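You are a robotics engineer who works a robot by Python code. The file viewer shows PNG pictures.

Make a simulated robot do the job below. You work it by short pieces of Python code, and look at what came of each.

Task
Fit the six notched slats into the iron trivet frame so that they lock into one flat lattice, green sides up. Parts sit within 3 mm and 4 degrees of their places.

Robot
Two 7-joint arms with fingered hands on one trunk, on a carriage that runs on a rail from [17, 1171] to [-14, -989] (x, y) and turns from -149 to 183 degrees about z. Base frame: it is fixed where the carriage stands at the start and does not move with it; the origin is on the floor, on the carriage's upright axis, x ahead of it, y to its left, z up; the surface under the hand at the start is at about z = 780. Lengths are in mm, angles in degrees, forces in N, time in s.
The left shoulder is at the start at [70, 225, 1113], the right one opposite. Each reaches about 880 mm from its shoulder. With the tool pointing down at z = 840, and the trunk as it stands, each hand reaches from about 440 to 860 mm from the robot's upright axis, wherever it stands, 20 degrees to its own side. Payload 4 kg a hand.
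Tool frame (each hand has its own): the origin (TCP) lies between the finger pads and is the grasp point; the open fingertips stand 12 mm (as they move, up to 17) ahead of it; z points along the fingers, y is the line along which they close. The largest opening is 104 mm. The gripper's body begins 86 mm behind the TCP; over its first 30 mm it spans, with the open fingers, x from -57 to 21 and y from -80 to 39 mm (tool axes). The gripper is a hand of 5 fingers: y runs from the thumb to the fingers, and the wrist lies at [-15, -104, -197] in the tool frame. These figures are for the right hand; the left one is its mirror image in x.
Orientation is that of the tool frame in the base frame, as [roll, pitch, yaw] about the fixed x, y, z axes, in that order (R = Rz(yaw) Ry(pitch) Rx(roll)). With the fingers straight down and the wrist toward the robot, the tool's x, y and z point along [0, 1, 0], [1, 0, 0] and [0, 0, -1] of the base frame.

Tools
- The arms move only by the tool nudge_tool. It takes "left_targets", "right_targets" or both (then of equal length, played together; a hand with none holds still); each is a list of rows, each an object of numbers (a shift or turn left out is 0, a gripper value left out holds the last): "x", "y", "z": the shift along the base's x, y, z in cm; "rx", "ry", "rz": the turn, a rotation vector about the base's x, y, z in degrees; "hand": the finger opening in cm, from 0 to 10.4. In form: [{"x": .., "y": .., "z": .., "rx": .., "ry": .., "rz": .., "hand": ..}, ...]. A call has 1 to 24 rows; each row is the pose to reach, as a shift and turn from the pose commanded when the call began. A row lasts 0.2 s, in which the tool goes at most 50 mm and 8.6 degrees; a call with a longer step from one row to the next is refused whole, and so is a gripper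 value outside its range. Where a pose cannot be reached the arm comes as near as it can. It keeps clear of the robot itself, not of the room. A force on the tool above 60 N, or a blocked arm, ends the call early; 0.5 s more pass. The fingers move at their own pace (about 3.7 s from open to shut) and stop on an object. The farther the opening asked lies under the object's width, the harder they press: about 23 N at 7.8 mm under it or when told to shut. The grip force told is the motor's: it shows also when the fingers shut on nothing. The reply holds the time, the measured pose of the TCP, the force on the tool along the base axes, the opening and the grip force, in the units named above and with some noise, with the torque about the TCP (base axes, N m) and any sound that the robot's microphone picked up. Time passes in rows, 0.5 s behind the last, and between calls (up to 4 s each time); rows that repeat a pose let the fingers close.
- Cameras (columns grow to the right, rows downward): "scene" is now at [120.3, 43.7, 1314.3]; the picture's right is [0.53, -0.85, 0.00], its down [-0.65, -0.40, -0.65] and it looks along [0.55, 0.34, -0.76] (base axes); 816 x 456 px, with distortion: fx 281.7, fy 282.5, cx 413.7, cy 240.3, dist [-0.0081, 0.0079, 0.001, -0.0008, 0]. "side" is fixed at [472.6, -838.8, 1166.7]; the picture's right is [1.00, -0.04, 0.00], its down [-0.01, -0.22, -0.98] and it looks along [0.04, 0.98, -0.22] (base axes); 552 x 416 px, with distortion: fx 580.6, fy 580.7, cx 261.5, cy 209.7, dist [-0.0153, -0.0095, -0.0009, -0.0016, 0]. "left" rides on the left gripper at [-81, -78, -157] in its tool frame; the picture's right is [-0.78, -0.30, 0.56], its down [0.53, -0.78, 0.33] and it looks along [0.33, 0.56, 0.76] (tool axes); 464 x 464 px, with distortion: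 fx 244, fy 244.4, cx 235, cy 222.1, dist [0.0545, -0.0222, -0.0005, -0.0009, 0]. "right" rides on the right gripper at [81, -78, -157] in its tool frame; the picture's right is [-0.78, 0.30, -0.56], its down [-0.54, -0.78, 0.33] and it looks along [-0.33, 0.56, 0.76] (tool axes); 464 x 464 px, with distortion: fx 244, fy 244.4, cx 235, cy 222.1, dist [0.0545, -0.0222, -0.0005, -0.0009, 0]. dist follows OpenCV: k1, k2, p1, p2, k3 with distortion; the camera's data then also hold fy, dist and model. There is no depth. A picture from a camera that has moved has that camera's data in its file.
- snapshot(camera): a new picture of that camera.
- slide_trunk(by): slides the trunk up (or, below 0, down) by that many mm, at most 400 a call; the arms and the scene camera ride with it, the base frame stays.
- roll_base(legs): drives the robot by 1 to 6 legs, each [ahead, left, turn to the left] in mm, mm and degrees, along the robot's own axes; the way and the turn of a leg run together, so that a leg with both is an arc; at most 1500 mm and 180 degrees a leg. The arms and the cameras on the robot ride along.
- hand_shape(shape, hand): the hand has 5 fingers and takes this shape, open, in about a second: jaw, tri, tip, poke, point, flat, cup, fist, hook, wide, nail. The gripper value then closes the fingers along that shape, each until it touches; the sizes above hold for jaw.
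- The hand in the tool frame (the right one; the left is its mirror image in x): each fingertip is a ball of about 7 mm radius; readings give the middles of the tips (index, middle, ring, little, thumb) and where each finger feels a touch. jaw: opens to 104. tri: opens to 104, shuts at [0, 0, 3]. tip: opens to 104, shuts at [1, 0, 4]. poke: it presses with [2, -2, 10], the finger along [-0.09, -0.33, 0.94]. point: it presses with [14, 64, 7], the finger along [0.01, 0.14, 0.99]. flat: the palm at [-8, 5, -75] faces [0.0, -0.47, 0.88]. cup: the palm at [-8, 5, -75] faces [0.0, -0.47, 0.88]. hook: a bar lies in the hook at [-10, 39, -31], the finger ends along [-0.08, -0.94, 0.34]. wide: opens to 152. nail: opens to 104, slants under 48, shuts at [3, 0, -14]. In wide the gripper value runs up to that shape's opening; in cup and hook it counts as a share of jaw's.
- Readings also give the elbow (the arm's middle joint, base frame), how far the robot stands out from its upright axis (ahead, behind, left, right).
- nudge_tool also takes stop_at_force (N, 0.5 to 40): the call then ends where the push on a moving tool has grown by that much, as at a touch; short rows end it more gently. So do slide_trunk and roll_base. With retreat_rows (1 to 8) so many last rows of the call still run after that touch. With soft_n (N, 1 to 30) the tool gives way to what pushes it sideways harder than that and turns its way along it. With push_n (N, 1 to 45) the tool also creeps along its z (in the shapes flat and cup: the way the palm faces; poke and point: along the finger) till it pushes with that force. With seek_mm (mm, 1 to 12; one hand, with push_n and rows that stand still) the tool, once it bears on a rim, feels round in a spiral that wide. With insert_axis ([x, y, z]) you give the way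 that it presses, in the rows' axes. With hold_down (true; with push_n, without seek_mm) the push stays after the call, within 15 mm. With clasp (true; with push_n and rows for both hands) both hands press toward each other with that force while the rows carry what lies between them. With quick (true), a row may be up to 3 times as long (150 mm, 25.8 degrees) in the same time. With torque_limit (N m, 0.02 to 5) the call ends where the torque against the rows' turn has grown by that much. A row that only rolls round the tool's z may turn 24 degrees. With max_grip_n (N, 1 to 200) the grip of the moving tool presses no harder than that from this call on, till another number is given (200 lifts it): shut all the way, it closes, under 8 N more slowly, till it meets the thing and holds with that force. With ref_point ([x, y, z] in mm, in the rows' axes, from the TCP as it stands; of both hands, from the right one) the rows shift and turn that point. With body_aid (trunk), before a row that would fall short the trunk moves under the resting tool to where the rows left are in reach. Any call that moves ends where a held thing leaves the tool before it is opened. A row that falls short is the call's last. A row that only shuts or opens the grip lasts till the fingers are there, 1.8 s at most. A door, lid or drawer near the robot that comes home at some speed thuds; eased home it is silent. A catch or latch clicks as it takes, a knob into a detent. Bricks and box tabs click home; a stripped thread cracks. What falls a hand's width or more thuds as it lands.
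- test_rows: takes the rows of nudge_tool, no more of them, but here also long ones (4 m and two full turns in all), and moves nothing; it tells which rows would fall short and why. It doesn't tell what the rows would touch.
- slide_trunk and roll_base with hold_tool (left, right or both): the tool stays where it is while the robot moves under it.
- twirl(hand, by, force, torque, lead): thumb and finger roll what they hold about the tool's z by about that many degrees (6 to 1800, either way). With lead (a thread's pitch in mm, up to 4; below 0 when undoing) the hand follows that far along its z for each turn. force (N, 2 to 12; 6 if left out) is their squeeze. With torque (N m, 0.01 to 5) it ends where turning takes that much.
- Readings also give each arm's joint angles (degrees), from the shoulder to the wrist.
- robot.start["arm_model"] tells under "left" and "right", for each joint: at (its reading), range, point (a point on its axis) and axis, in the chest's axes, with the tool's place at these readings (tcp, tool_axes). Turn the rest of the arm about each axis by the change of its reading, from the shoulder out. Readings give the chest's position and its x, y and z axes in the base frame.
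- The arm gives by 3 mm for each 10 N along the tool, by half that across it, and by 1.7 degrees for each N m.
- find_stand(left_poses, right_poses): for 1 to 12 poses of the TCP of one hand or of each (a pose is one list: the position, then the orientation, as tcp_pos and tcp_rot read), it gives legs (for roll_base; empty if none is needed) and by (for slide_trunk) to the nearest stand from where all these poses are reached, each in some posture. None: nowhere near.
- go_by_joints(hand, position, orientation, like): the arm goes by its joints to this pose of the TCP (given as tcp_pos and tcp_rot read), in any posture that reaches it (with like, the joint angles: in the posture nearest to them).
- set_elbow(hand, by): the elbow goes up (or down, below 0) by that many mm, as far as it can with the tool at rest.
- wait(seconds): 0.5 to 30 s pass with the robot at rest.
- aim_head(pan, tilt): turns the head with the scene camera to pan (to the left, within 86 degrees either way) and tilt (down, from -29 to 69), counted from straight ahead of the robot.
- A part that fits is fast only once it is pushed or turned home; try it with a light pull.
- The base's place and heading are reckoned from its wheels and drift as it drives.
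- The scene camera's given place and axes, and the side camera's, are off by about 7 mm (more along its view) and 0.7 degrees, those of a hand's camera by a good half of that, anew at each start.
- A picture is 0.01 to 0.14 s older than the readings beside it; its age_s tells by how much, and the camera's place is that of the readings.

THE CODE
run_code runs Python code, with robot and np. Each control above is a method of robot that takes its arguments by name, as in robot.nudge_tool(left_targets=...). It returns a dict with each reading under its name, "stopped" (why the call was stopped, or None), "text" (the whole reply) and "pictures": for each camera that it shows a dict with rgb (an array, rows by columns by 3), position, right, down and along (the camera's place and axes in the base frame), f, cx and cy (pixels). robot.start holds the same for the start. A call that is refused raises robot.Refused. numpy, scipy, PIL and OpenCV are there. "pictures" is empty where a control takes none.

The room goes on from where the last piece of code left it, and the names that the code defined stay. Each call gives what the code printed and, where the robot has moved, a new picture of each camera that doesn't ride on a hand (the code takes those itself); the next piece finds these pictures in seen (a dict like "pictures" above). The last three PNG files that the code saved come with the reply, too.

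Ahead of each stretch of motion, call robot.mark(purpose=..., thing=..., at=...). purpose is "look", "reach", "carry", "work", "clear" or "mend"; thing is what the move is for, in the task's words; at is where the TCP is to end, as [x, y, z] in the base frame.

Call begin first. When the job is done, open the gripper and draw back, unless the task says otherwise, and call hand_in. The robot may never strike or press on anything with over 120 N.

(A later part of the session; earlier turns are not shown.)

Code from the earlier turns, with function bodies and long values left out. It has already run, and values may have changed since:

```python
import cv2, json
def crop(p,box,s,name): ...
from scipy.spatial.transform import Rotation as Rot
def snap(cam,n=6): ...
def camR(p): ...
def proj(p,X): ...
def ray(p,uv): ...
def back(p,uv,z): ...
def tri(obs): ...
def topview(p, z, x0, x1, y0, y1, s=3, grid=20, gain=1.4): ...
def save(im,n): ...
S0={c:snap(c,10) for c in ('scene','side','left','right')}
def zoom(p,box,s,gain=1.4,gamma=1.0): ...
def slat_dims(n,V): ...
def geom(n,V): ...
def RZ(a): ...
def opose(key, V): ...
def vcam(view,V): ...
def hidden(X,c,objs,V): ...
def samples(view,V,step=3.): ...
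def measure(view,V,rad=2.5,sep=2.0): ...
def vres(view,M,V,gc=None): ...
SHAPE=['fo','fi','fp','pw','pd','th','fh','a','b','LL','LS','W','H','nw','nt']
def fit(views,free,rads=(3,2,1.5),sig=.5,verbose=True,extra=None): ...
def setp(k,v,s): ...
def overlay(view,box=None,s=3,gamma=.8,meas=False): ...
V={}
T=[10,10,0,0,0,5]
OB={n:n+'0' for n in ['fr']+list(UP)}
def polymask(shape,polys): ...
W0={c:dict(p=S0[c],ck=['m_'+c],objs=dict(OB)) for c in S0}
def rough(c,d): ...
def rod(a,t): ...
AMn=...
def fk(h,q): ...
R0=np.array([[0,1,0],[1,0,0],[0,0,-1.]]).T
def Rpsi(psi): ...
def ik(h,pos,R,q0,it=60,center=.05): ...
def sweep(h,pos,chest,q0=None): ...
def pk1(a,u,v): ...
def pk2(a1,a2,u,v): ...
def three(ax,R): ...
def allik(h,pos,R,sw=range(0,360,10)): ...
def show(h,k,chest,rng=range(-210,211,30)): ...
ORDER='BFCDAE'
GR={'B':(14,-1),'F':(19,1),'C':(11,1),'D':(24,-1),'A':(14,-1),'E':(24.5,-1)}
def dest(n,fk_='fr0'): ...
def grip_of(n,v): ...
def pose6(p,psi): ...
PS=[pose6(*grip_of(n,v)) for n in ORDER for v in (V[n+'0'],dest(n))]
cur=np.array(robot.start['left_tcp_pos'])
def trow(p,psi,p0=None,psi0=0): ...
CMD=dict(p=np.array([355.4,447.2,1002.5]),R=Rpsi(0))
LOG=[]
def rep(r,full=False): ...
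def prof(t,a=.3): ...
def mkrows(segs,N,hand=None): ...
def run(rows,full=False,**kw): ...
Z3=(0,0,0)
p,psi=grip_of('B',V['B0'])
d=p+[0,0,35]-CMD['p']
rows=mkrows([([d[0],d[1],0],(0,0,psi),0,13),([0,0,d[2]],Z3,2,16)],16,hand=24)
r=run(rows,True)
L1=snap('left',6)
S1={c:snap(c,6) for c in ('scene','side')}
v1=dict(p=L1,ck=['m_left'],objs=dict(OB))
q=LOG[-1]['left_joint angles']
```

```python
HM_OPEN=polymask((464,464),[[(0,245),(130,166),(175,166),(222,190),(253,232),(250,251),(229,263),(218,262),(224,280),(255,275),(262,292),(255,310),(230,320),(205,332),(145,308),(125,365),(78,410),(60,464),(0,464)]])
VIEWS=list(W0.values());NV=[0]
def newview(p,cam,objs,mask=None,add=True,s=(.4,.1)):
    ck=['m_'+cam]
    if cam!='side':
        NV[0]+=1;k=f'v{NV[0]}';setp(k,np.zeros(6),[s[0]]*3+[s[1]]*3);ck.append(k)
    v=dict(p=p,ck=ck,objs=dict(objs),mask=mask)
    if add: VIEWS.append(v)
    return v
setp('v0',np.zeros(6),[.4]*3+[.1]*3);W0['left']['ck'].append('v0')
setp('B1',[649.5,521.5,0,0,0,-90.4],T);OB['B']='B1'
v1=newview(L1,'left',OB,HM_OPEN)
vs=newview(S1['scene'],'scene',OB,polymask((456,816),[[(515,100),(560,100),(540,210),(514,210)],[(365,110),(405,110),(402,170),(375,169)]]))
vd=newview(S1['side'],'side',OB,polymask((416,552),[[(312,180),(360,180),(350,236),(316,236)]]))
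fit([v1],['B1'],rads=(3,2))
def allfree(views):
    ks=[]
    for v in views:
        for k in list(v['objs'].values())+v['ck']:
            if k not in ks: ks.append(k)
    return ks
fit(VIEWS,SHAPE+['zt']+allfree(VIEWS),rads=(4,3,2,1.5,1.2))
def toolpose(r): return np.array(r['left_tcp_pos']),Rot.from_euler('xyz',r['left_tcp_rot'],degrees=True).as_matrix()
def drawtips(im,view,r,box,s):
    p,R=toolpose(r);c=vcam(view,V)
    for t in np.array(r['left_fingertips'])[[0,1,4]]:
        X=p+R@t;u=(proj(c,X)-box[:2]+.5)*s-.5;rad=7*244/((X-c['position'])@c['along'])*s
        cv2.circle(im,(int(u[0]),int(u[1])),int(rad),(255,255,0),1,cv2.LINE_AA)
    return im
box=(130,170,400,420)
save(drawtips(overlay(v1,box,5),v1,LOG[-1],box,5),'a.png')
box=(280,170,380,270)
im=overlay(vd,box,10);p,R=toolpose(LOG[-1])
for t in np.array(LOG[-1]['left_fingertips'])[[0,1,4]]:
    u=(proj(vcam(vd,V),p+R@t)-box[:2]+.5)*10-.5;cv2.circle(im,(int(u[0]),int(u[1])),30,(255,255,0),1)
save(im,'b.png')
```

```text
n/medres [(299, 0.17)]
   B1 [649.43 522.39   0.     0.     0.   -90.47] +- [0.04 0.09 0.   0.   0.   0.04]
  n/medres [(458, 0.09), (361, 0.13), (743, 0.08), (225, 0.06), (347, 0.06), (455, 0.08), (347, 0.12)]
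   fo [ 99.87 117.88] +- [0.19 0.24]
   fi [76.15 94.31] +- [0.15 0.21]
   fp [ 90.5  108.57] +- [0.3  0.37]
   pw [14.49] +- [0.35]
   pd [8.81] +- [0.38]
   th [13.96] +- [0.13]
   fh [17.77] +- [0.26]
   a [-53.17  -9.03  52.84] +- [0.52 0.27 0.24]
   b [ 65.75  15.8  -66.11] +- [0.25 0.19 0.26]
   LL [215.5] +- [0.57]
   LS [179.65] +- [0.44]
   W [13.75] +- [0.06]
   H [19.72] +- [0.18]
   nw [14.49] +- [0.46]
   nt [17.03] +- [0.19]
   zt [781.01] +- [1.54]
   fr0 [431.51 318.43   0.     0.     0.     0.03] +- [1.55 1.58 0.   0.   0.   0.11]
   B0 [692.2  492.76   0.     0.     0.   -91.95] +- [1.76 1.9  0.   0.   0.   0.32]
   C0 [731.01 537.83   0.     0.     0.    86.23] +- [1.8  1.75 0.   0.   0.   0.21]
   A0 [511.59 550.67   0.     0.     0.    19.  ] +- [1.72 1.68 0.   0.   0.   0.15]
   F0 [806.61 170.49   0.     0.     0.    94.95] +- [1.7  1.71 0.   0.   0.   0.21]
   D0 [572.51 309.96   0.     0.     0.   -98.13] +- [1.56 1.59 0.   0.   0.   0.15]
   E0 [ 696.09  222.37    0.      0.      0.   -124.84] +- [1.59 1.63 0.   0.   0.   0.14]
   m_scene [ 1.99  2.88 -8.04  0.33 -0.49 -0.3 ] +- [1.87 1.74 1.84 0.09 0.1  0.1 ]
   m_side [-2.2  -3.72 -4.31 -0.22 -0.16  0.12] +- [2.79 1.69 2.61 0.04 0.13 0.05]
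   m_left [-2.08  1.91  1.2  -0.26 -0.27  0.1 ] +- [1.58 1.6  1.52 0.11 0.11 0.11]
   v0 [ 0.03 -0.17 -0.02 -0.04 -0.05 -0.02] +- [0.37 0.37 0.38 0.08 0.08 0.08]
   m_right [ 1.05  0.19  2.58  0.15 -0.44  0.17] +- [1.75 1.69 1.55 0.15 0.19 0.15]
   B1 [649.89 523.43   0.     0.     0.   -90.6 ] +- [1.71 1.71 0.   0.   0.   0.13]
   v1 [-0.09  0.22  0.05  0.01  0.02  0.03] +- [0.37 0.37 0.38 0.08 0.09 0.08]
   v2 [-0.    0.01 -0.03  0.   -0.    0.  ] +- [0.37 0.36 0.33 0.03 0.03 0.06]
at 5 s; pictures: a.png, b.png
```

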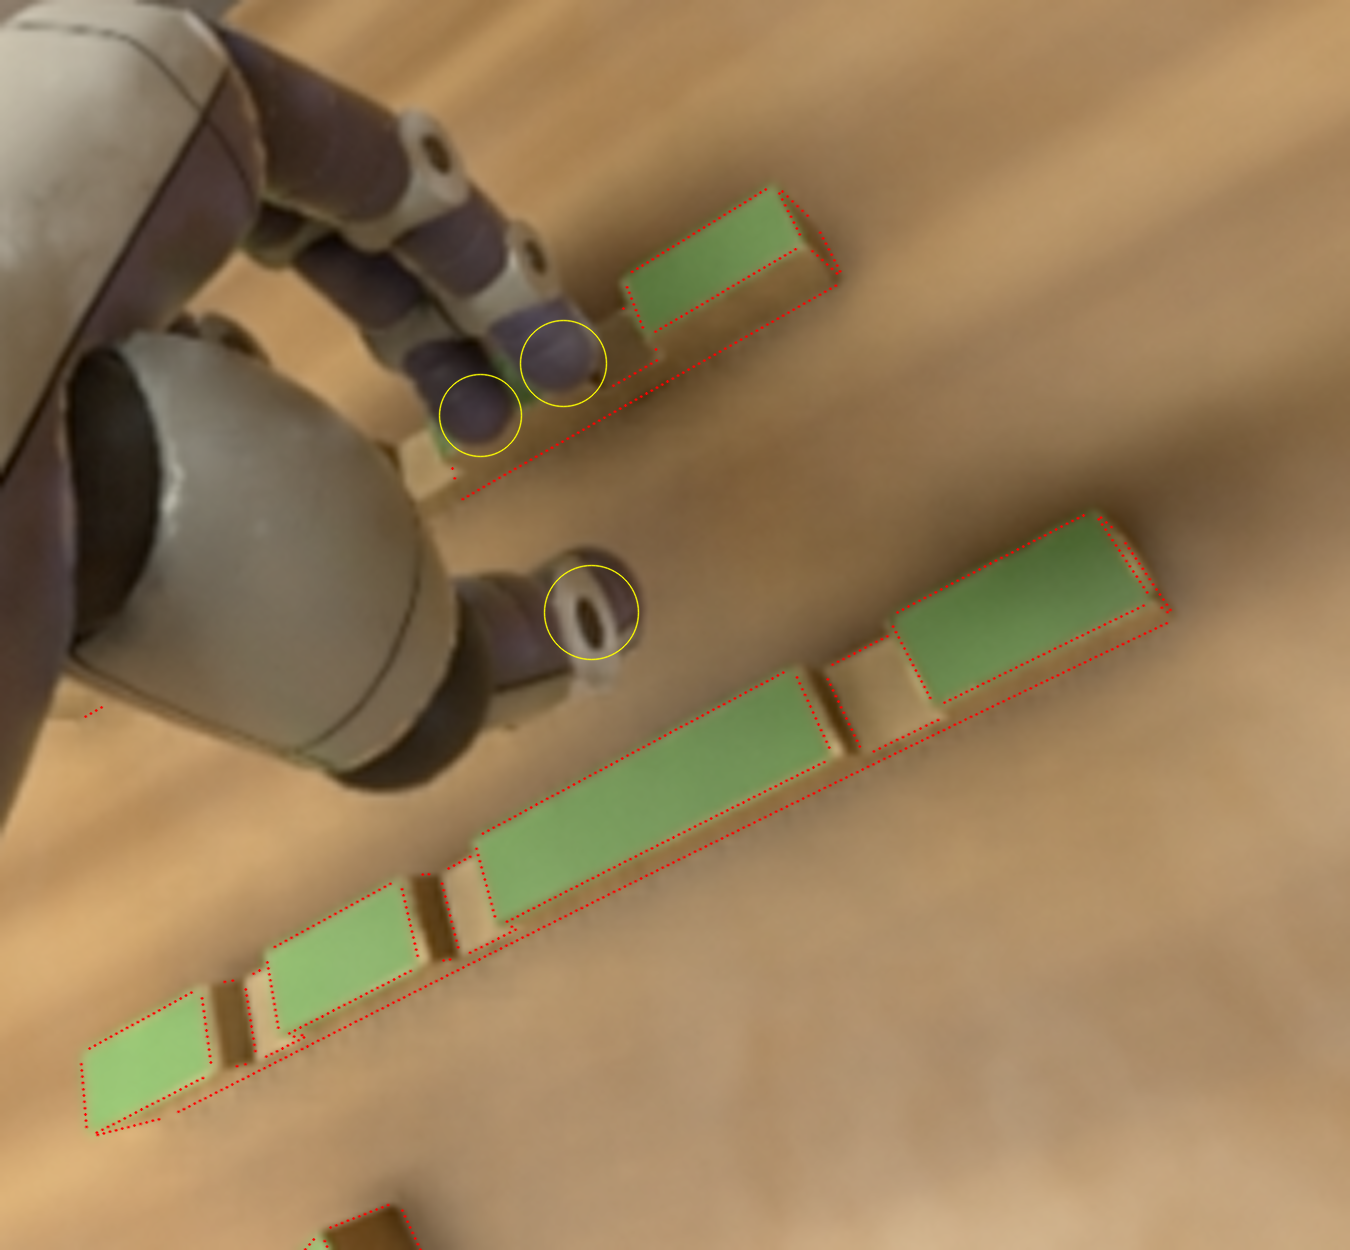

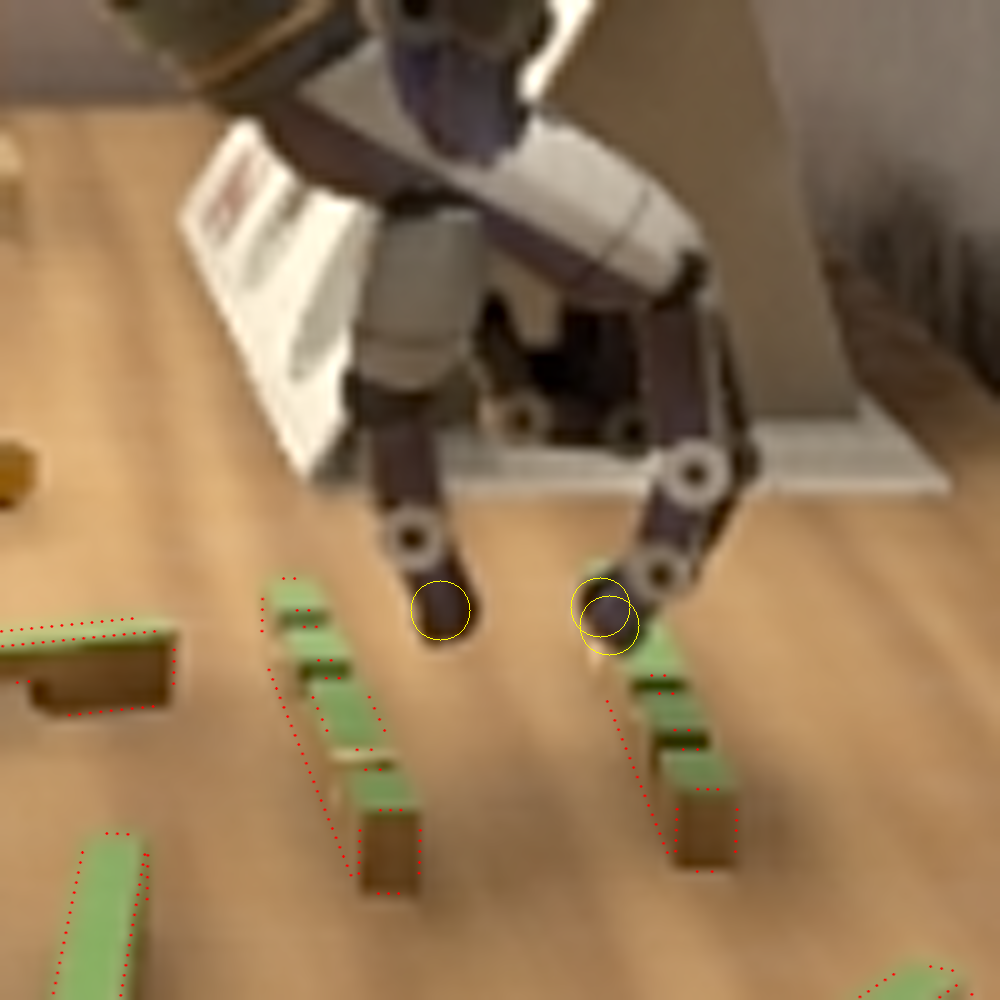

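```python
def psi_cmd():
    y=CMD['R'][:,1];return np.degrees(np.arctan2(y[1],y[0]))
def wrap(a): return (a+180)%360-180
GR['B']=(11,-1)
p,psi=grip_of('B',V['B1']);p=p+[.5,0,.5]
robot.mark(purpose='reach',thing='long slat with three top notches',at=[float(x) for x in p])
d=p-CMD['p']
r=run(mkrows([([d[0],d[1],0],(0,0,wrap(psi-psi_cmd())),0,4),([0,0,d[2]],Z3,2,8)],8,hand=24))
L2=snap('left',6);v2=newview(L2,'left',OB,HM_OPEN)
fit([v2],[v2['ck'][1]],rads=(3,2,1.5))
box=(130,170,400,380)
save(drawtips(overlay(v2,box,5),v2,LOG[-1],box,5),'a.png')
save(zoom(snap('side',4),(280,190,380,270),10),'b.png')
```

```text
t 6.9 stop None pos [649.0, 512.4, 798.9] rot [180.0, -0.1, 89.4] F [-0.6, 0.4, -0.2] T [-0.01, -0.02, -0.01] w 23.4 gf 0.0
    left_fingertips: [[-9.1, 19.2, 4.2], [8.3, 19.5, 4.3], [25.5, -8.0, -54.8], [35.9, -8.2, -61.8], [0.3, -19.5, 2.9]] | left_joint angles: [-66.5, 133.1, 14.5, 66.4, 163.7, -15.2, -33.3] | left_elbow: [295.2, 471.6, 1189.2] | left joints allow a turn about the tool's z of: [0.0, -20.0] | chest position: [0.7, -0.4, 1112.3]
    cmd [650.27 512.43 798.01] [180.    0.   89.4]
  n/medres [(313, 0.07)]
   v3 [ 0.37 -0.41 -0.55 -0.02 -0.04  0.1 ] +- [0.21 0.18 0.11 0.05 0.06 0.03]
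at 7 s; pictures: scene, side, a.png, b.png
```

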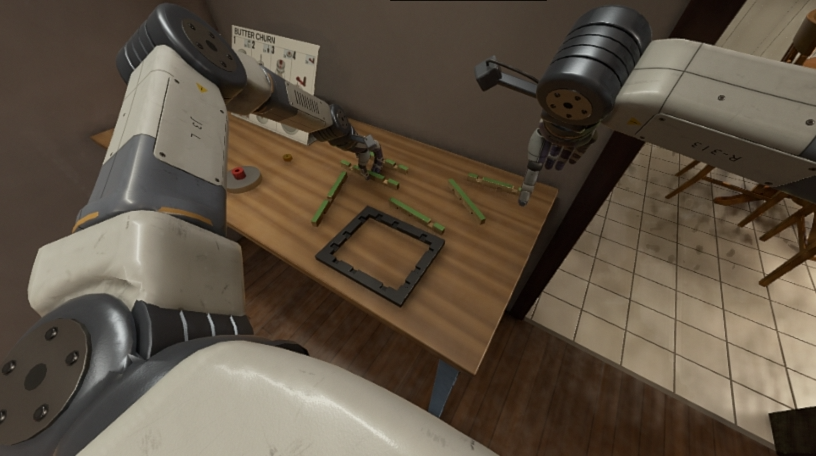

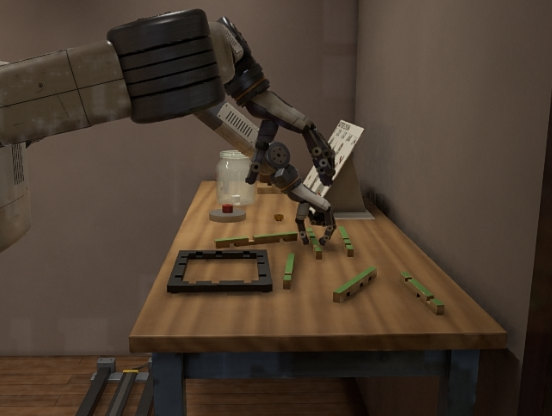

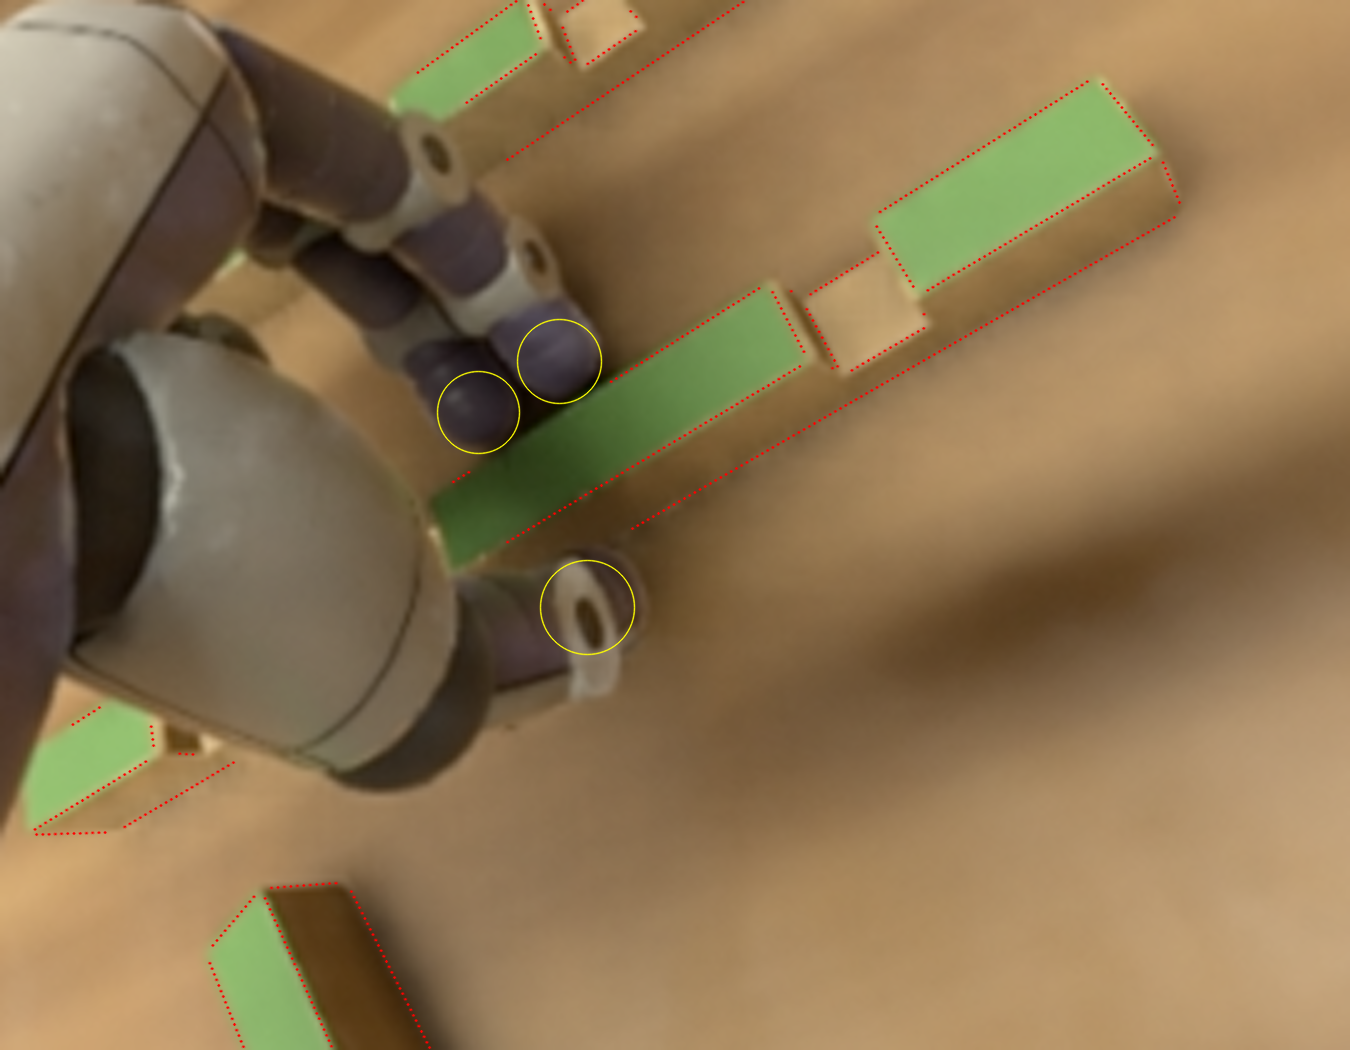

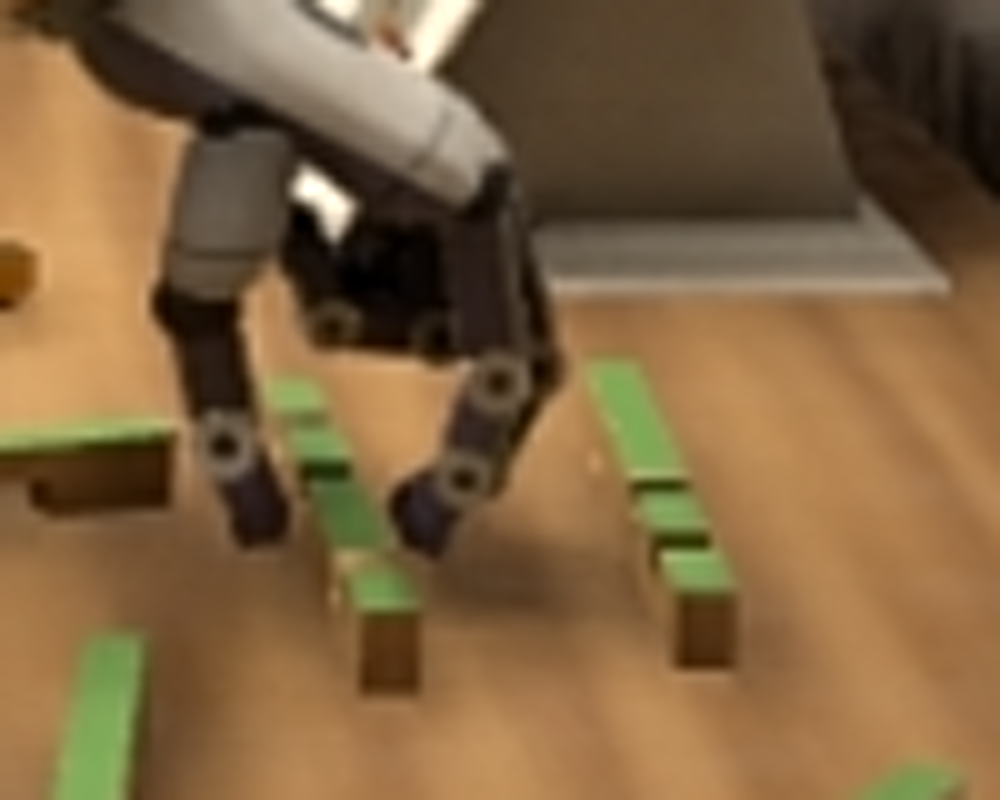

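```python
r=run([dict(hand=0)],max_grip_n=14)
HM=polymask((464,464),[[(0,245),(130,166),(175,166),(222,190),(256,236),(256,253),(229,267),(218,262),(224,278),(252,268),(261,285),(255,308),(230,320),(205,332),(146,310),(139,316),(125,365),(78,410),(60,464),(0,464)]])
L3=snap('left',6)
setp('B2',V['B1'],[3,3,.3,3,.3,2]);OB['B']='B2'
v3=newview(L3,'left',OB,HM,add=False)
fit([v3],[v3['ck'][1],'B2'],rads=(3,2,1.5))
save(drawtips(overlay(v3,box,5),v3,LOG[-1],box,5),'a.png')
```

```text
t 8.6 stop None pos [648.8, 512.5, 798.8] rot [180.0, -0.1, 89.4] F [0.4, -0.1, 0.0] T [0.0, 0.0, 0.03] w 9.8 gf 14.1
    left_mean force: [0.08, -0.04, 0.06] | left_fingertips: [[-9.2, 11.8, 3.8], [8.6, 13.5, 4.5], [25.3, -6.5, -61.9], [36.3, -7.5, -67.5], [0.4, -11.5, 3.2]] | left_touch: [[-9.5, 7.7, 4.4], [9.4, 8.1, 3.5], -, -, [-0.4, -6.1, 3.3]] | left_joint angles: [-66.5, 133.1, 14.5, 66.4, 163.7, -15.3, -33.3] | left_elbow: [295.2, 471.6, 1189.2] | left joints allow a turn about the tool's z of: [0.0, -20.0] | chest position: [0.6, -0.4, 1112.3]
    cmd [650.27 512.43 798.01] [180.    0.   89.4]
  n/medres [(296, 0.07)]
   v4 [ 0.41 -0.3  -0.45 -0.07 -0.02  0.06] +- [0.23 0.28 0.19 0.07 0.06 0.04]
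   B2 [650.16 523.86   0.13  -3.27  -0.22 -91.19] +- [0.28 0.18 0.26 0.59 0.23 0.13]
at 9 s; pictures: scene, side, a.png
```

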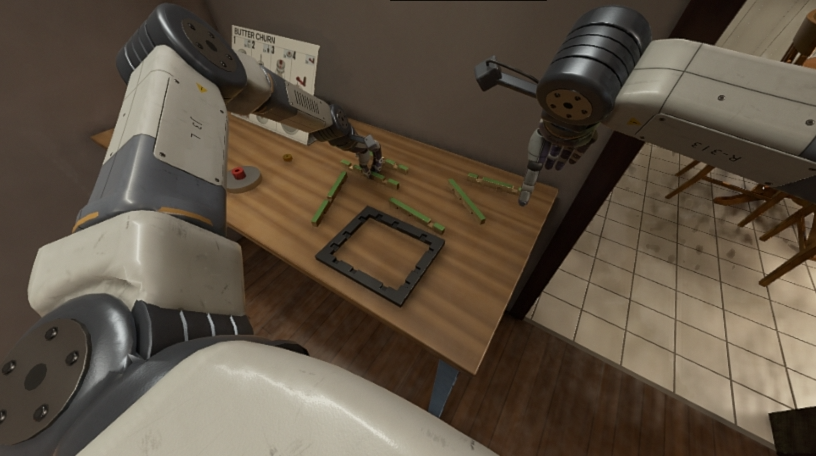

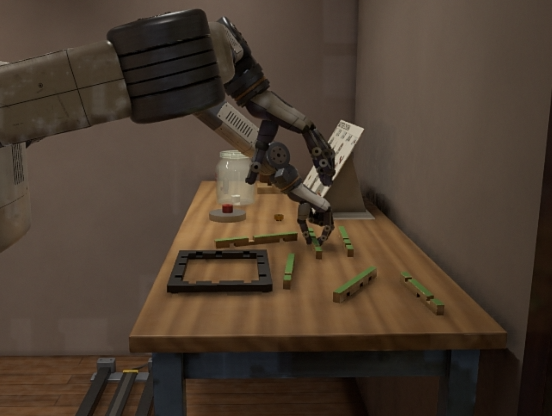

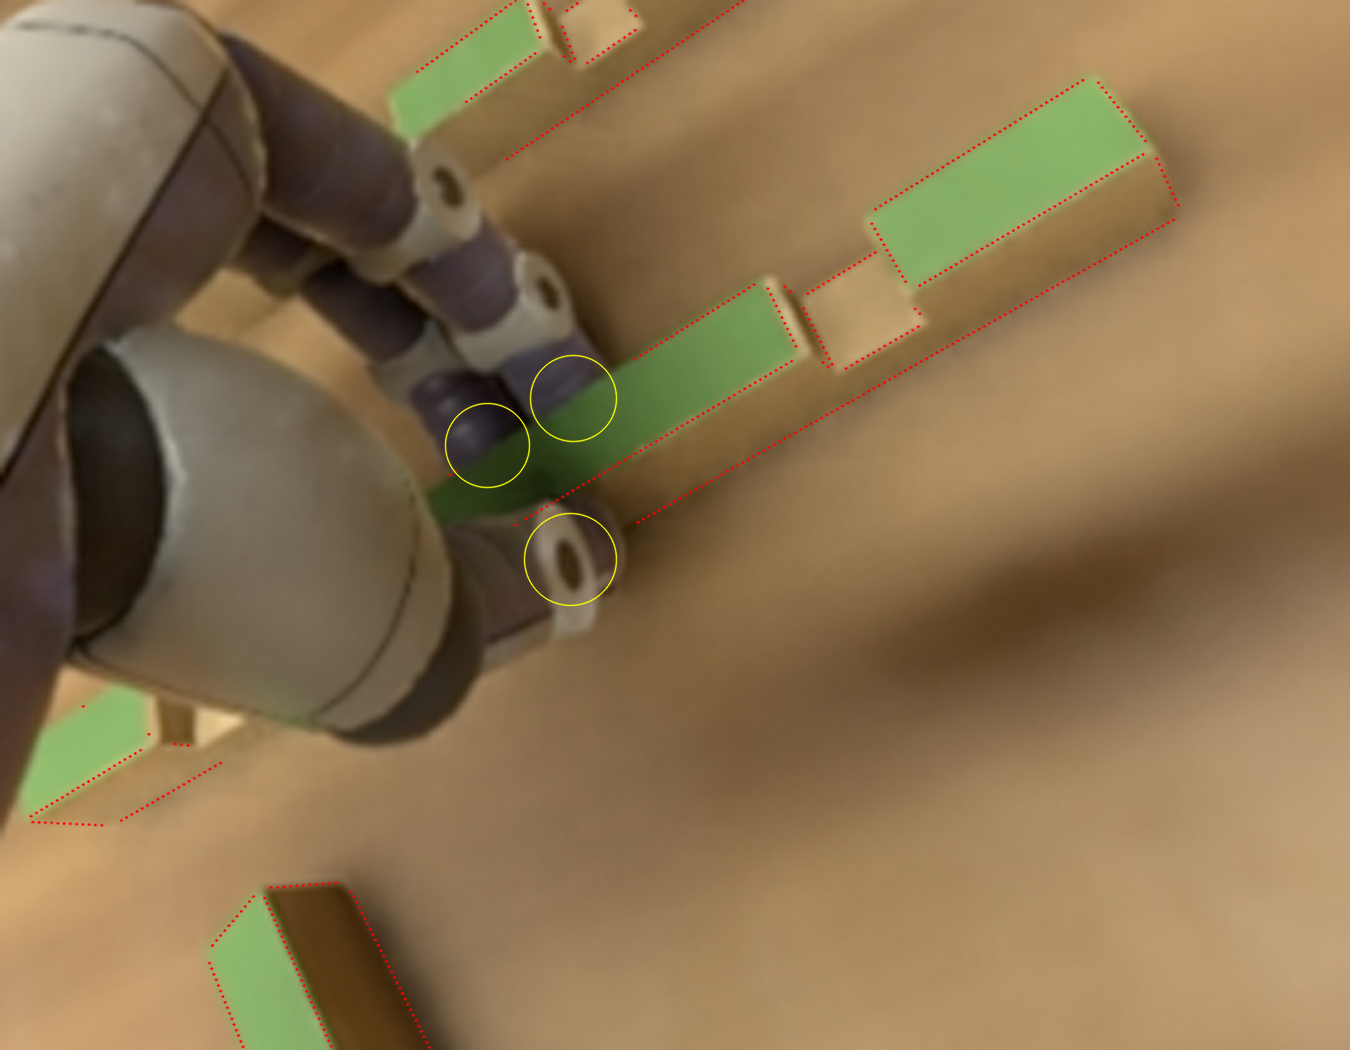

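```python
HM=polymask((464,464),[[(0,245),(130,166),(175,166),(222,194),(254,236),(254,250),(229,266),(218,264),(222,272),(238,264),(252,268),(259,284),(252,301),(225,312),(205,323),(175,315),(146,303),(136,320),(125,365),(78,410),(60,464),(0,464)]])
def delta(key,dv):
    V['_d']=np.array(dv,float);Ra,ta=opose(key,V);Rb,tb=opose('_d',V);dR=Rb@Ra.T
    return tb+dR@(CMD['p']-ta)-CMD['p'],dR
def splitR(dR,hint=0):
    a=np.degrees(np.arctan2(dR[1,0]-dR[0,1],dR[0,0]+dR[1,1]));a=hint+wrap(a-hint)
    return Rot.from_matrix(RZ(-a)@dR).as_rotvec(degrees=True),a   # tilt first, then turn
def hov(n,h): return dest(n,OB['fr'])+[0,0,h,0,0,0]
def test(rows): 
    t=robot.test_rows(left_targets=rows)['text'].split('left fingertips')[0].strip();print(t);return t.startswith('every row')
d,dR=delta('B2',hov('B',16));tl,a=splitR(dR);print(d,tl,a)
rows=mkrows([([0,0,48],Z3,0,5),(Z3,tl,3,11),([d[0],d[1],0],(0,0,a),3,15),([0,0,d[2]-48],Z3,13,18)],18)
if test(rows):
    robot.mark(purpose='carry',thing='long slat with three top notches',at=[float(x) for x in CMD['p']+d-[0,0,16]])
    r=run(rows)
    L4=snap('left',8);S4={c:snap(c,8) for c in ('scene','side')}
    setp('B3',hov('B',16),[3,3,3,3,1.5,1.5]);OB['B']='B3'
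    v4=newview(L4,'left',OB,HM,add=False)
    save(overlay(v4,(60,60,464,464),4),'a.png')
```

```text
[-228.4  -205.5    24.78] [ 0.15 -3.28 -0.  ] 1.2274702423091242
left hand would fall short: row 12, 13, 14, 15, 16, 17, 18 (row 12: joint 2, 5 at its end (1 is at the shoulder); short by 36.0 mm and 1.0 degrees; another posture of the arm reaches the last pose; with body_aid the robot looks for a place from which the rows are in reach)
at 9 s; pictures: scene, side
```

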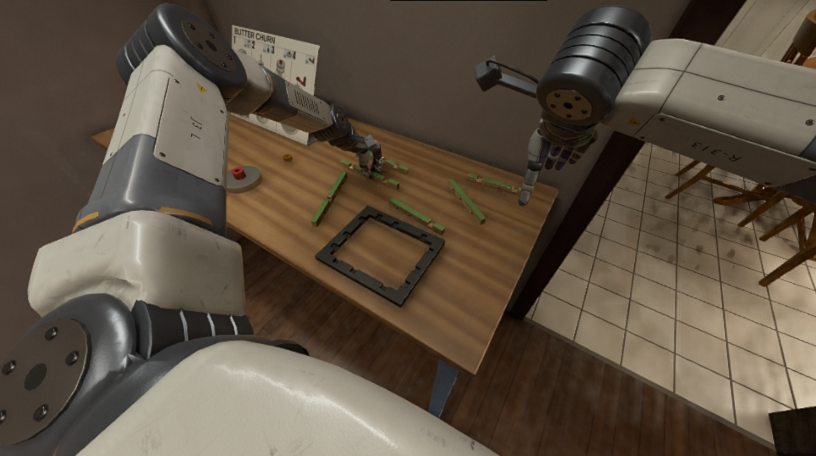

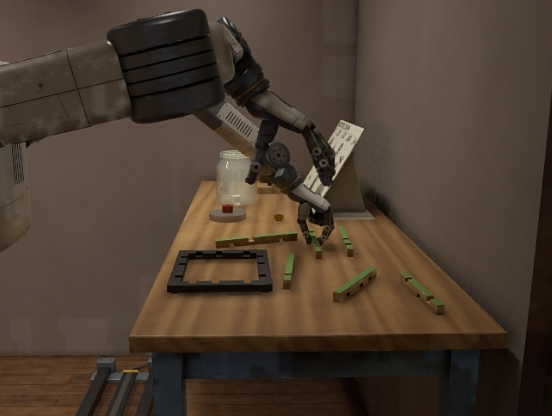

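```python
CH=np.array([0.6,-.4,1112.6])
for P_ in ([520,510,850],[460,510,850],[420,500,850],[420,420,850],[422,307,823]):
    print(P_)
    for m,q,el in allik('left',np.array(P_)-CH,dR@CMD['R'],range(0,360,8)):
        if q[5]<0 and el[1]>300 and el[2]>-260: print('   ',round(m),q.round().astype(int),(el+CH).round().astype(int))
for h in (48,90,140):
    rows=mkrows([([0,0,h],Z3,0,6),(Z3,tl,3,11),([d[0],0,0],Z3,2,12),([0,d[1],0],(0,0,a),9,19),([0,0,d[2]-h],Z3,14,22)],22);test(rows)
```

```text
[520, 510, 850]
    42 [  5  55  15 100  56 -73   1] [105 507 926]
    44 [  2  61  12 100  60 -67   4] [ 96 525 953]
    44 [  0  67   9 100  63 -62   8] [ 89 539 983]
    44 [ -3  73   6 100  67 -56  11] [  86  550 1014]
    44 [ -4  79   2 100  70 -50  14] [  86  558 1047]
    44 [ -4  85  -4 100  73 -44  16] [  89  563 1080]
    23 [-43  91  30 100  76 -38  19] [  95  564 1113]
    44 [-20  97   1 100  79 -32  21] [ 103  562 1145]
    44 [-20 103  -3 100  82 -26  24] [ 115  556 1176]
    38 [-22 109  -7 100  85 -20  26] [ 130  547 1205]
    32 [-25 115 -10 100  88 -13  27] [ 146  535 1231]
    26 [-27 121 -13 100  94  -7  26] [ 165  519 1254]
    15 [-30 126 -16 100 149  -1 -23] [ 185  501 1274]
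    15 [ -33  132  -19  100  -96   -6 -134] [ 207  481 1290]
    9 [ -36  138  -22  100  -89  -12 -136] [ 229  459 1302]
    4 [ -39  143  -26  100  -85  -19 -135] [ 252  436 1309]
    4 [ 131   22  143  100  -76  -37 -128] [ 318  361 1303]
    8 [ 127   17  139  100  -73  -43 -126] [ 337  336 1293]
    12 [ 123   13  135  100  -70  -49 -123] [ 356  312 1277]
    28 [ 14  39  25 100  43 -87 -12] [149 443 864]
    32 [ 10  44  21 100  48 -83  -7] [132 466 881]
    37 [  8  50  18 100  52 -78  -3] [118 488 902]
[460, 510, 850]
    34 [-11  53  30 110  59 -74   0] [ 49 503 918]
    34 [-17  59  30 110  62 -68   4] [ 38 521 947]
    34 [-24  64  32 110  65 -62   7] [ 30 535 979]
    33 [-33  70  35 110  67 -56  10] [  26  547 1013]
    2 [ 147  110 -145  110   67  -56   10] [  26  547 1013]
    20 [-46  75  42 110  70 -50  13] [  25  556 1048]
    9 [ 134  105 -138  110   70  -50   13] [  25  556 1048]
    25 [ 113  101 -122  110   72  -44   16] [  29  561 1084]
    34 [ 78  99 -92 110  74 -37  19] [  36  563 1119]
    34 [ 42 101 -62 110  76 -31  22] [  47  562 1154]
    34 [ 19 105 -44 110  77 -24  26] [  60  557 1186]
    34 [  5 110 -36 110  77 -17  30] [  78  549 1217]
    32 [ -4 115 -32 110  76 -11  36] [  97  537 1245]
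    27 [-11 120 -30 110  62  -5  55] [ 119  523 1270]
    1 [-17 126 -30 110 -50  -3 171] [ 143  506 1290]
    12 [ -22  131  -31  110  -74   -9 -160] [ 169  486 1307]
    10 [ -27  137  -33  110  -77  -16 -153] [ 195  465 1319]
    1 [ 148   38  146  110  -77  -23 -148] [ 222  442 1326]
    5 [ -32  142  -34  110  -77  -23 -148] [ 222  442 1326]
    4 [ 144   33  143  110  -76  -29 -145] [ 249  418 1329]
    6 [ 139   28  141  110  -75  -36 -142] [ 275  393 1326]
    9 [ 135   23  138  110  -73  -42 -139] [ 300  369 1319]
    12 [ 130   18  135  110  -70  -48 -136] [ 324  344 1306]
    16 [ 125   14  131  110  -68  -55 -133] [ 345  321 1289]
    30 [ -1  42  33 110  51 -85  -8] [ 81 462 869]
    34 [ -6  48  31 110  55 -80  -4] [ 63 483 891]
[420, 500, 850]
    27 [-21  50  39 117  60 -75   0] [ 11 494 913]
    6 [ 159  130 -141  117   60  -75    0] [ 11 494 913]
    27 [-28  55  40 117  62 -69   4] [ -1 511 944]
    7 [ 152  125 -140  117   62  -69    4] [ -1 511 944]
    27 [-36  60  43 117  65 -63   7] [-10 527 977]
    10 [ 144  120 -137  117   65  -63    7] [-10 527 977]
    20 [-46  65  47 117  67 -56  10] [ -14  539 1013]
    14 [ 134  115 -133  117   67  -56   10] [ -14  539 1013]
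    7 [-59  69  55 117  69 -50  14] [ -14  548 1049]
    22 [ 121  111 -125  117   69  -50   14] [ -14  548 1049]
    27 [ 103  108 -113  117   70  -43   17] [ -10  554 1086]
    27 [ 80 106 -96 117  72 -37  21] [  -3  557 1123]
    27 [ 56 106 -77 117  72 -30  25] [   9  556 1159]
    27 [ 35 109 -62 117  72 -23  29] [  25  552 1193]
    27 [ 20 112 -51 117  69 -17  36] [  44  545 1225]
    27 [  8 117 -45 117  60 -10  49] [  66  534 1254]
    25 [ -2 122 -41 117  26  -5  88] [  90  521 1279]
    11 [ -9 127 -39 117 -43  -6 161] [ 117  505 1301]
    6 [ 158   43  141  117  -70  -19 -164] [ 174  465 1330]
    8 [ -22  137  -39  117  -70  -19 -164] [ 174  465 1330]
    7 [ 153   38  140  117  -72  -25 -158] [ 204  443 1337]
    5 [ -27  142  -40  117  -72  -25 -158] [ 204  443 1337]
    8 [ 147   33  139  117  -72  -32 -153] [ 233  420 1339]
    10 [ 142   28  137  117  -71  -39 -149] [ 262  396 1336]
    12 [ 137   23  135  117  -70  -45 -146] [ 290  371 1328]
    15 [ 132   19  132  117  -68  -52 -142] [ 316  347 1315]
    18 [ 127   14  129  117  -66  -58 -139] [ 339  323 1297]
    21 [ 121   10  126  117  -64  -65 -136] [ 360  301 1275]
    27 [ -9  40  39 117  53 -87  -8] [ 46 452 860]
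    27 [-15  45  39 117  57 -81  -4] [ 27 474 885]
    5 [ 165  135 -141  117   57  -81   -4] [ 27 474 885]
[420, 420, 850]
    15 [-19  50  30 129  51 -77  14] [ 19 491 907]
    15 [-25  56  31 129  53 -72  19] [ 10 512 940]
    15 [-32  62  33 129  54 -66  24] [  6 530 976]
    15 [-41  68  38 129  55 -60  28] [   5  544 1014]
    5 [ 139  112 -142  129   55  -60   28] [   5  544 1014]
    11 [-55  73  47 129  56 -53  33] [   7  554 1053]
    14 [ 125  107 -133  129   56  -53   33] [   7  554 1053]
    15 [ 102  103 -115  129   55  -47   39] [  14  560 1092]
    15 [ 70 102 -87 129  54 -41  45] [  24  562 1131]
    15 [ 39 104 -61 129  51 -35  52] [  38  559 1168]
    15 [ 18 108 -45 129  47 -30  61] [  55  552 1204]
    15 [  5 113 -37 129  39 -25  73] [  75  541 1238]
    15 [ -4 119 -32 129  27 -21  89] [  98  527 1268]
    15 [-11 125 -30 129  10 -18 110] [ 122  508 1294]
    15 [-16 131 -30 129  -9 -18 134] [ 148  487 1316]
    10 [-21 137 -30 129 -26 -21 155] [ 175  462 1333]
    0 [-26 143 -31 129 -38 -24 172] [ 202  436 1345]
    1 [ 145   25  146  129  -51  -35 -167] [ 257  377 1353]
    3 [ 141   19  144  129  -54  -41 -160] [ 283  347 1349]
    6 [ 137   14  141  129  -55  -47 -153] [ 307  316 1340]
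    15 [-14  44  30 129  49 -83   9] [ 31 467 877]
[422, 307, 823]
    6 [ -8  49   3 138  33 -82  33] [ 59 482 889]
    6 [ -9  56   0 138  34 -77  40] [ 62 507 923]
    6 [ -8  63  -3 138  35 -73  46] [ 69 528 958]
    6 [ -6  71  -9 138  35 -69  53] [ 78 544 996]
    6 [  0  78 -18 138  34 -64  60] [  90  555 1034]
    6 [ 24  84 -45 138  33 -60  67] [ 104  561 1073]
    6 [ 104   85 -128  138   32  -56   75] [ 120  562 1112]
    6 [-47 101  19 138  29 -52  83] [ 137  556 1150]
    6 [-40 108   9 138  26 -49  92] [ 157  546 1185]
    6 [-37 116   4 138  22 -45 101] [ 177  530 1219]
    6 [-37 123   0 138  16 -43 112] [ 198  510 1249]
    6 [-37 130  -3 138  11 -41 123] [ 219  485 1275]
    6 [-38 137  -6 138   4 -40 134] [ 240  456 1297]
    2 [-39 145  -8 138  -3 -40 146] [ 260  424 1314]
    6 [ -7  42   6 138  31 -86  27] [ 58 452 860]
left hand would fall short: row 17, 18, 19, 20, 21, 22 (row 17: joint 2, 5 at its end (1 is at the shoulder); short by 20.0 mm and 0.0 degrees; another posture of the arm reaches the last pose; with body_aid the robot looks for a place from which the rows are in reach)
left hand would fall short: row 16, 17, 18, 19, 20, 21, 22 (row 16: joint 2, 5 at its end (1 is at the shoulder); short by 11.0 mm and 0.0 degrees; another posture of the arm reaches the last pose; with body_aid the robot looks for a place from which the rows are in reach)
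left hand would fall short: row 15, 16, 17, 18, 19, 20, 21, 22 (row 15: joint 2, 5 at its end (1 is at the shoulder); short by 11.0 mm and 1.0 degrees; another posture of the arm reaches the last pose; with body_aid the robot looks for a place from which the rows are in reach)
at 9 s; pictures: scene, side
```

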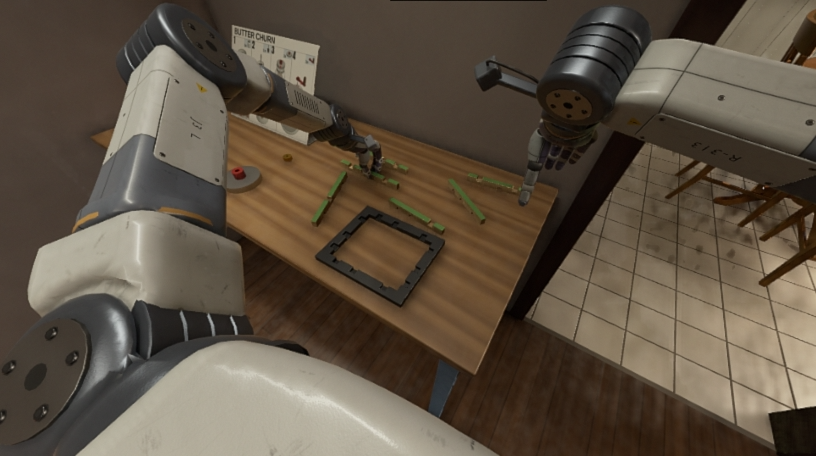

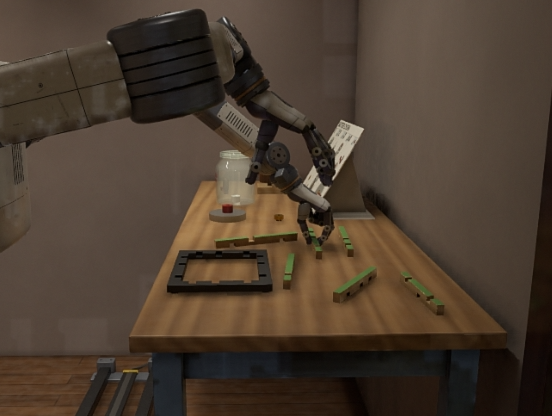

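```python
qn=np.array(LOG[-1]['left_joint angles'])
def near_ik(p,R,q0,sw=range(0,360,3)):
    o=allik('left',np.array(p)-CH,R,sw);return min(o,key=lambda x:np.abs(x[1]-q0).sum())
qa=near_ik(CMD['p']+[0,0,90],CMD['R'],qn)[1]
for like in ([-8,56,0,138,34,-77,40],[-8,70,-5,138,35,-69,50]):
    qb=near_ik(CMD['p']+d+[0,0,50],dR@CMD['R'],np.array(like))[1];print(qa,qb)
    for t in np.linspace(0,1,9):
        p_,R_,P_,_=fk('left',qa*(1-t)+qb*t);print('  ',p_+CH,Rot.from_matrix(R_@R0.T).as_rotvec(degrees=True),'ends z',(p_+CH+R_@[-100,0,17])[2].round(),(p_+CH+R_@[120,0,17])[2].round(),'elbow',P_[3]+CH)
```

```text
[-52.61 135.12   7.22  69.58 160.41 -22.12 -27.05] [ -1.33  58.24   3.23 140.99  42.02 -85.27  40.53]
   [650.32 512.47 887.91] [ 0.  -0.  -0.6] ends z 871.0 871.0 elbow [ 275.45  462.71 1244.18]
   [568.32 511.08 859.11] [-5.24  9.25 -1.32] ends z 852.0 831.0 elbow [ 228.25  499.98 1236.24]
   [495.76 492.97 834.35] [-9.17 17.13 -3.14] ends z 835.0 799.0 elbow [ 182.17  529.47 1215.45]
   [438.37 465.21 815.02] [-10.93  22.84  -5.82] ends z 820.0 775.0 elbow [ 140.75  550.35 1182.85]
   [400.12 433.35 801.95] [-10.17  25.52  -8.57] ends z 807.0 763.0 elbow [ 107.13  562.04 1140.4 ]
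   [382.86 400.42 797.02] [ -7.3   24.39 -10.27] ends z 798.0 762.0 elbow [  83.76  564.2  1090.84]
   [385.25 367.57 804.15] [-3.46 19.04 -9.77] ends z 797.0 778.0 elbow [  72.28  556.76 1037.52]
   [401.62 335.68 828.33] [-0.35  9.59 -6.24] ends z 813.0 810.0 elbow [ 73.31 539.95 984.07]
   [421.94 306.95 872.82] [ 0.2  -3.27  0.63] ends z 856.0 856.0 elbow [ 86.48 514.23 934.18]
[-52.61 135.12   7.22  69.58 160.41 -22.12 -27.05] [ -1.5   71.97  -2.67 140.99  44.19 -75.35  51.22]
   [650.32 512.47 887.91] [ 0.  -0.  -0.6] ends z 871.0 871.0 elbow [ 275.45  462.71 1244.18]
   [575.19 509.59 862.9 ] [-4.31  8.76 -0.59] ends z 854.0 837.0 elbow [ 234.06  494.04 1241.66]
   [507.43 493.62 841.  ] [-7.38 16.38 -1.31] ends z 838.0 809.0 elbow [ 193.52  520.17 1228.81]
   [452.15 469.33 823.53] [-8.61 22.04 -2.69] ends z 823.0 789.0 elbow [ 156.38  540.59 1206.21]
   [413.19 440.62 811.41] [-7.78 24.88 -4.32] ends z 811.0 778.0 elbow [ 124.99  554.92 1175.08]
   [392.76 409.62 806.31] [-5.3  24.08 -5.47] ends z 802.0 778.0 elbow [ 101.28  562.87 1137.17]
   [390.64 376.8  811.63] [-2.16 19.08 -5.38] ends z 801.0 789.0 elbow [  86.72  564.29 1094.68]
   [403.02 342.2  832.24] [ 0.2   9.81 -3.44] ends z 816.0 815.0 elbow [  82.16  559.16 1050.08]
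   [421.96 306.95 872.82] [ 0.2  -3.27  0.63] ends z 856.0 856.0 elbow [  87.84  547.57 1005.98]
at 9 s; pictures: none, as the robot has not moved
```

```python
Rg=dR@CMD['R']
# what a least-motion solver would have done on the first reach
q=AMn['left']['at'].copy()
for t in np.linspace(0,1,30): q=ik('left',np.array([355.4,447.2,1002.5])*(1-t)+np.array([690,480,833])*t-CH,Rpsi(0),q,4,0)[0]
print('min norm',q)
res=[]
for st in ([650,512,900],[620,512,940]):
    qa=near_ik(st,CMD['R'],qn)[1];print(st,qa)
    for en in ([422,307,890],[422,307,920],[470,360,900],[500,420,900],[540,440,900],[480,480,900]):
        for m,qb,el in allik('left',np.array(en)-CH,Rg,range(0,360,4)):
            if qb[5]>0 or qb[1]>90 or el[1]<400 or m<1: continue
            zs=[];ti=[];ez=[]
            for t in np.linspace(0,1,13):
                p_,R_,_,_=fk('left',qa*(1-t)+qb*t);zs.append(p_[2]+CH[2]);ti.append(np.degrees(np.arccos(-R_[2,2].clip(-1,1))));ez.append(min((p_+CH+R_@[u,0,17])[2] for u in (-100,120)))
            res.append((max(ti),min(st[2],en[2])-min(zs),min(ez),st,en,qb.round().astype(int),(el+CH).round()))
res.sort(key=lambda x:x[0]+x[1]/3)
seen_=set()
for x in res:
    k=(tuple(x[3]),tuple(x[4]))
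    if k not in seen_: seen_.add(k);print(np.round(x[:3]),*x[3:])
```

```text
min norm [-66.   130.05  37.13  62.93 121.14 -25.89  -0.31]
[650, 512, 900] [-50.84 135.81   5.92  69.89 161.38 -23.01 -27.23]
[620, 512, 940] [-39.4  135.7   -1.17  77.67 159.62 -23.71 -25.35]
[  8.   1. 876.] [620, 512, 940] [480, 480, 900] [  18   30   33  113   38 -105  -14] [178. 406. 845.]
[  9.  18. 859.] [650, 512, 900] [480, 480, 900] [  18   30   33  113   38 -105  -14] [178. 406. 845.]
[  9.  21. 854.] [620, 512, 940] [540, 440, 900] [ 33  80 -31 108  65 -59  28] [ 122.  558. 1065.]
[ 11.  18. 860.] [620, 512, 940] [500, 420, 900] [ 11  89 -14 117  65 -53  36] [  92.  564. 1104.]
[  9.  28. 846.] [650, 512, 900] [540, 440, 900] [ 46  83 -46 108  67 -56  29] [ 122.  560. 1082.]
[ 11.  24. 854.] [650, 512, 900] [500, 420, 900] [ 11  89 -14 117  65 -53  36] [  92.  564. 1104.]
[ 16.  33. 843.] [620, 512, 940] [470, 360, 900] [ 17  87 -20 129  57 -61  48] [  96.  564. 1093.]
[ 17.  40. 836.] [650, 512, 900] [470, 360, 900] [ 17  87 -20 129  57 -61  48] [  96.  564. 1093.]
[ 22.  34. 839.] [650, 512, 900] [422, 307, 920] [ 28  87 -28 142  55 -70  59] [  98.  564. 1099.]
[ 22.  44. 824.] [620, 512, 940] [422, 307, 890] [ 24  87 -30 141  48 -66  62] [  98.  563. 1093.]
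[ 22.  48. 846.] [620, 512, 940] [422, 307, 920] [ 28  87 -28 142  55 -70  59] [  98.  564. 1099.]
[ 23.  51. 818.] [650, 512, 900] [422, 307, 890] [ 24  87 -30 141  48 -66  62] [  98.  563. 1093.]
at 9 s; pictures: none, as the robot has not moved
```

```python
goalp=CMD['p']+d;goalR=Rg
robot.mark(purpose='carry',thing='long slat with three top notches',at=[float(x) for x in goalp-[0,0,16]])
rows=mkrows([([0,0,138],Z3,0,8),([-28,0,0],Z3,3,8)],8)
if test(rows):
    r=run(rows)
    e=Rot.from_matrix(goalR).as_euler('xyz',degrees=True)
    try:
        r=robot.go_by_joints(hand='left',position=[535,435,900],orientation=[float(x) for x in e],like=[46,80,-46,108,65,-58,29]);rep(r)
        CMD['p']=np.array([535,435,900.]);CMD['R']=goalR
        d=goalp-CMD['p']
        rows=mkrows([([d[0],d[1],0],Z3,0,9),([0,0,d[2]],Z3,1,11)],11);test(rows)
    except robot.Refused as ex: print('refused',ex)
    save(np.hstack([zoom(L3,box,3),zoom(snap('left',3),box,3)]),'a.png')
```

```text
every row is in reach
t 10.7 stop None pos [622.8, 511.6, 935.9] rot [180.0, -0.1, 89.4] F [0.4, 0.0, 0.4] T [0.02, 0.02, 0.02] w 9.8 gf 13.6
    left_fingertips: [[-9.2, 11.8, 3.8], [8.1, 12.0, 2.5], [25.9, -4.9, -64.9], [36.8, -5.7, -70.5], [0.4, -11.5, 3.2]] | left_touch: [[-9.0, 8.5, 4.6], [8.8, 8.1, 2.9], -, -, [0.3, -5.8, 2.8]] | left_joint angles: [-41.2, 128.6, 9.2, 77.0, 137.6, -27.4, -11.0] | left_elbow: [224.6, 488.1, 1262.3] | left joints allow a turn about the tool's z of: [50.0, -20.0] | chest position: [0.7, -0.4, 1112.9]
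    cmd [622.27 512.43 936.01] [180.    0.   89.4]
t 14.1 stop None pos [536.0, 434.7, 900.8] rot [176.7, 0.0, 90.6] F [0.5, -1.4, -0.6] T [-0.01, -0.01, 0.01] w 8.7 gf 14.0
    left_fingertips: [[-7.4, 12.4, 3.9], [8.1, 12.0, 2.5], [25.5, -3.7, -66.0], [36.8, -5.7, -70.5], [0.6, -12.2, 3.0]] | left_touch: [[-7.8, 7.0, 3.5], [9.2, 7.4, 2.7], -, -, [1.2, -6.8, 2.9]] | left_joint angles: [41.6, 82.7, -41.6, 109.2, 66.0, -55.9, 30.1] | left_elbow: [118.4, 560.6, 1081.0] | chest position: [0.9, 0.4, 1112.5]
every row is in reach
at 14 s; pictures: scene, side, a.png
```

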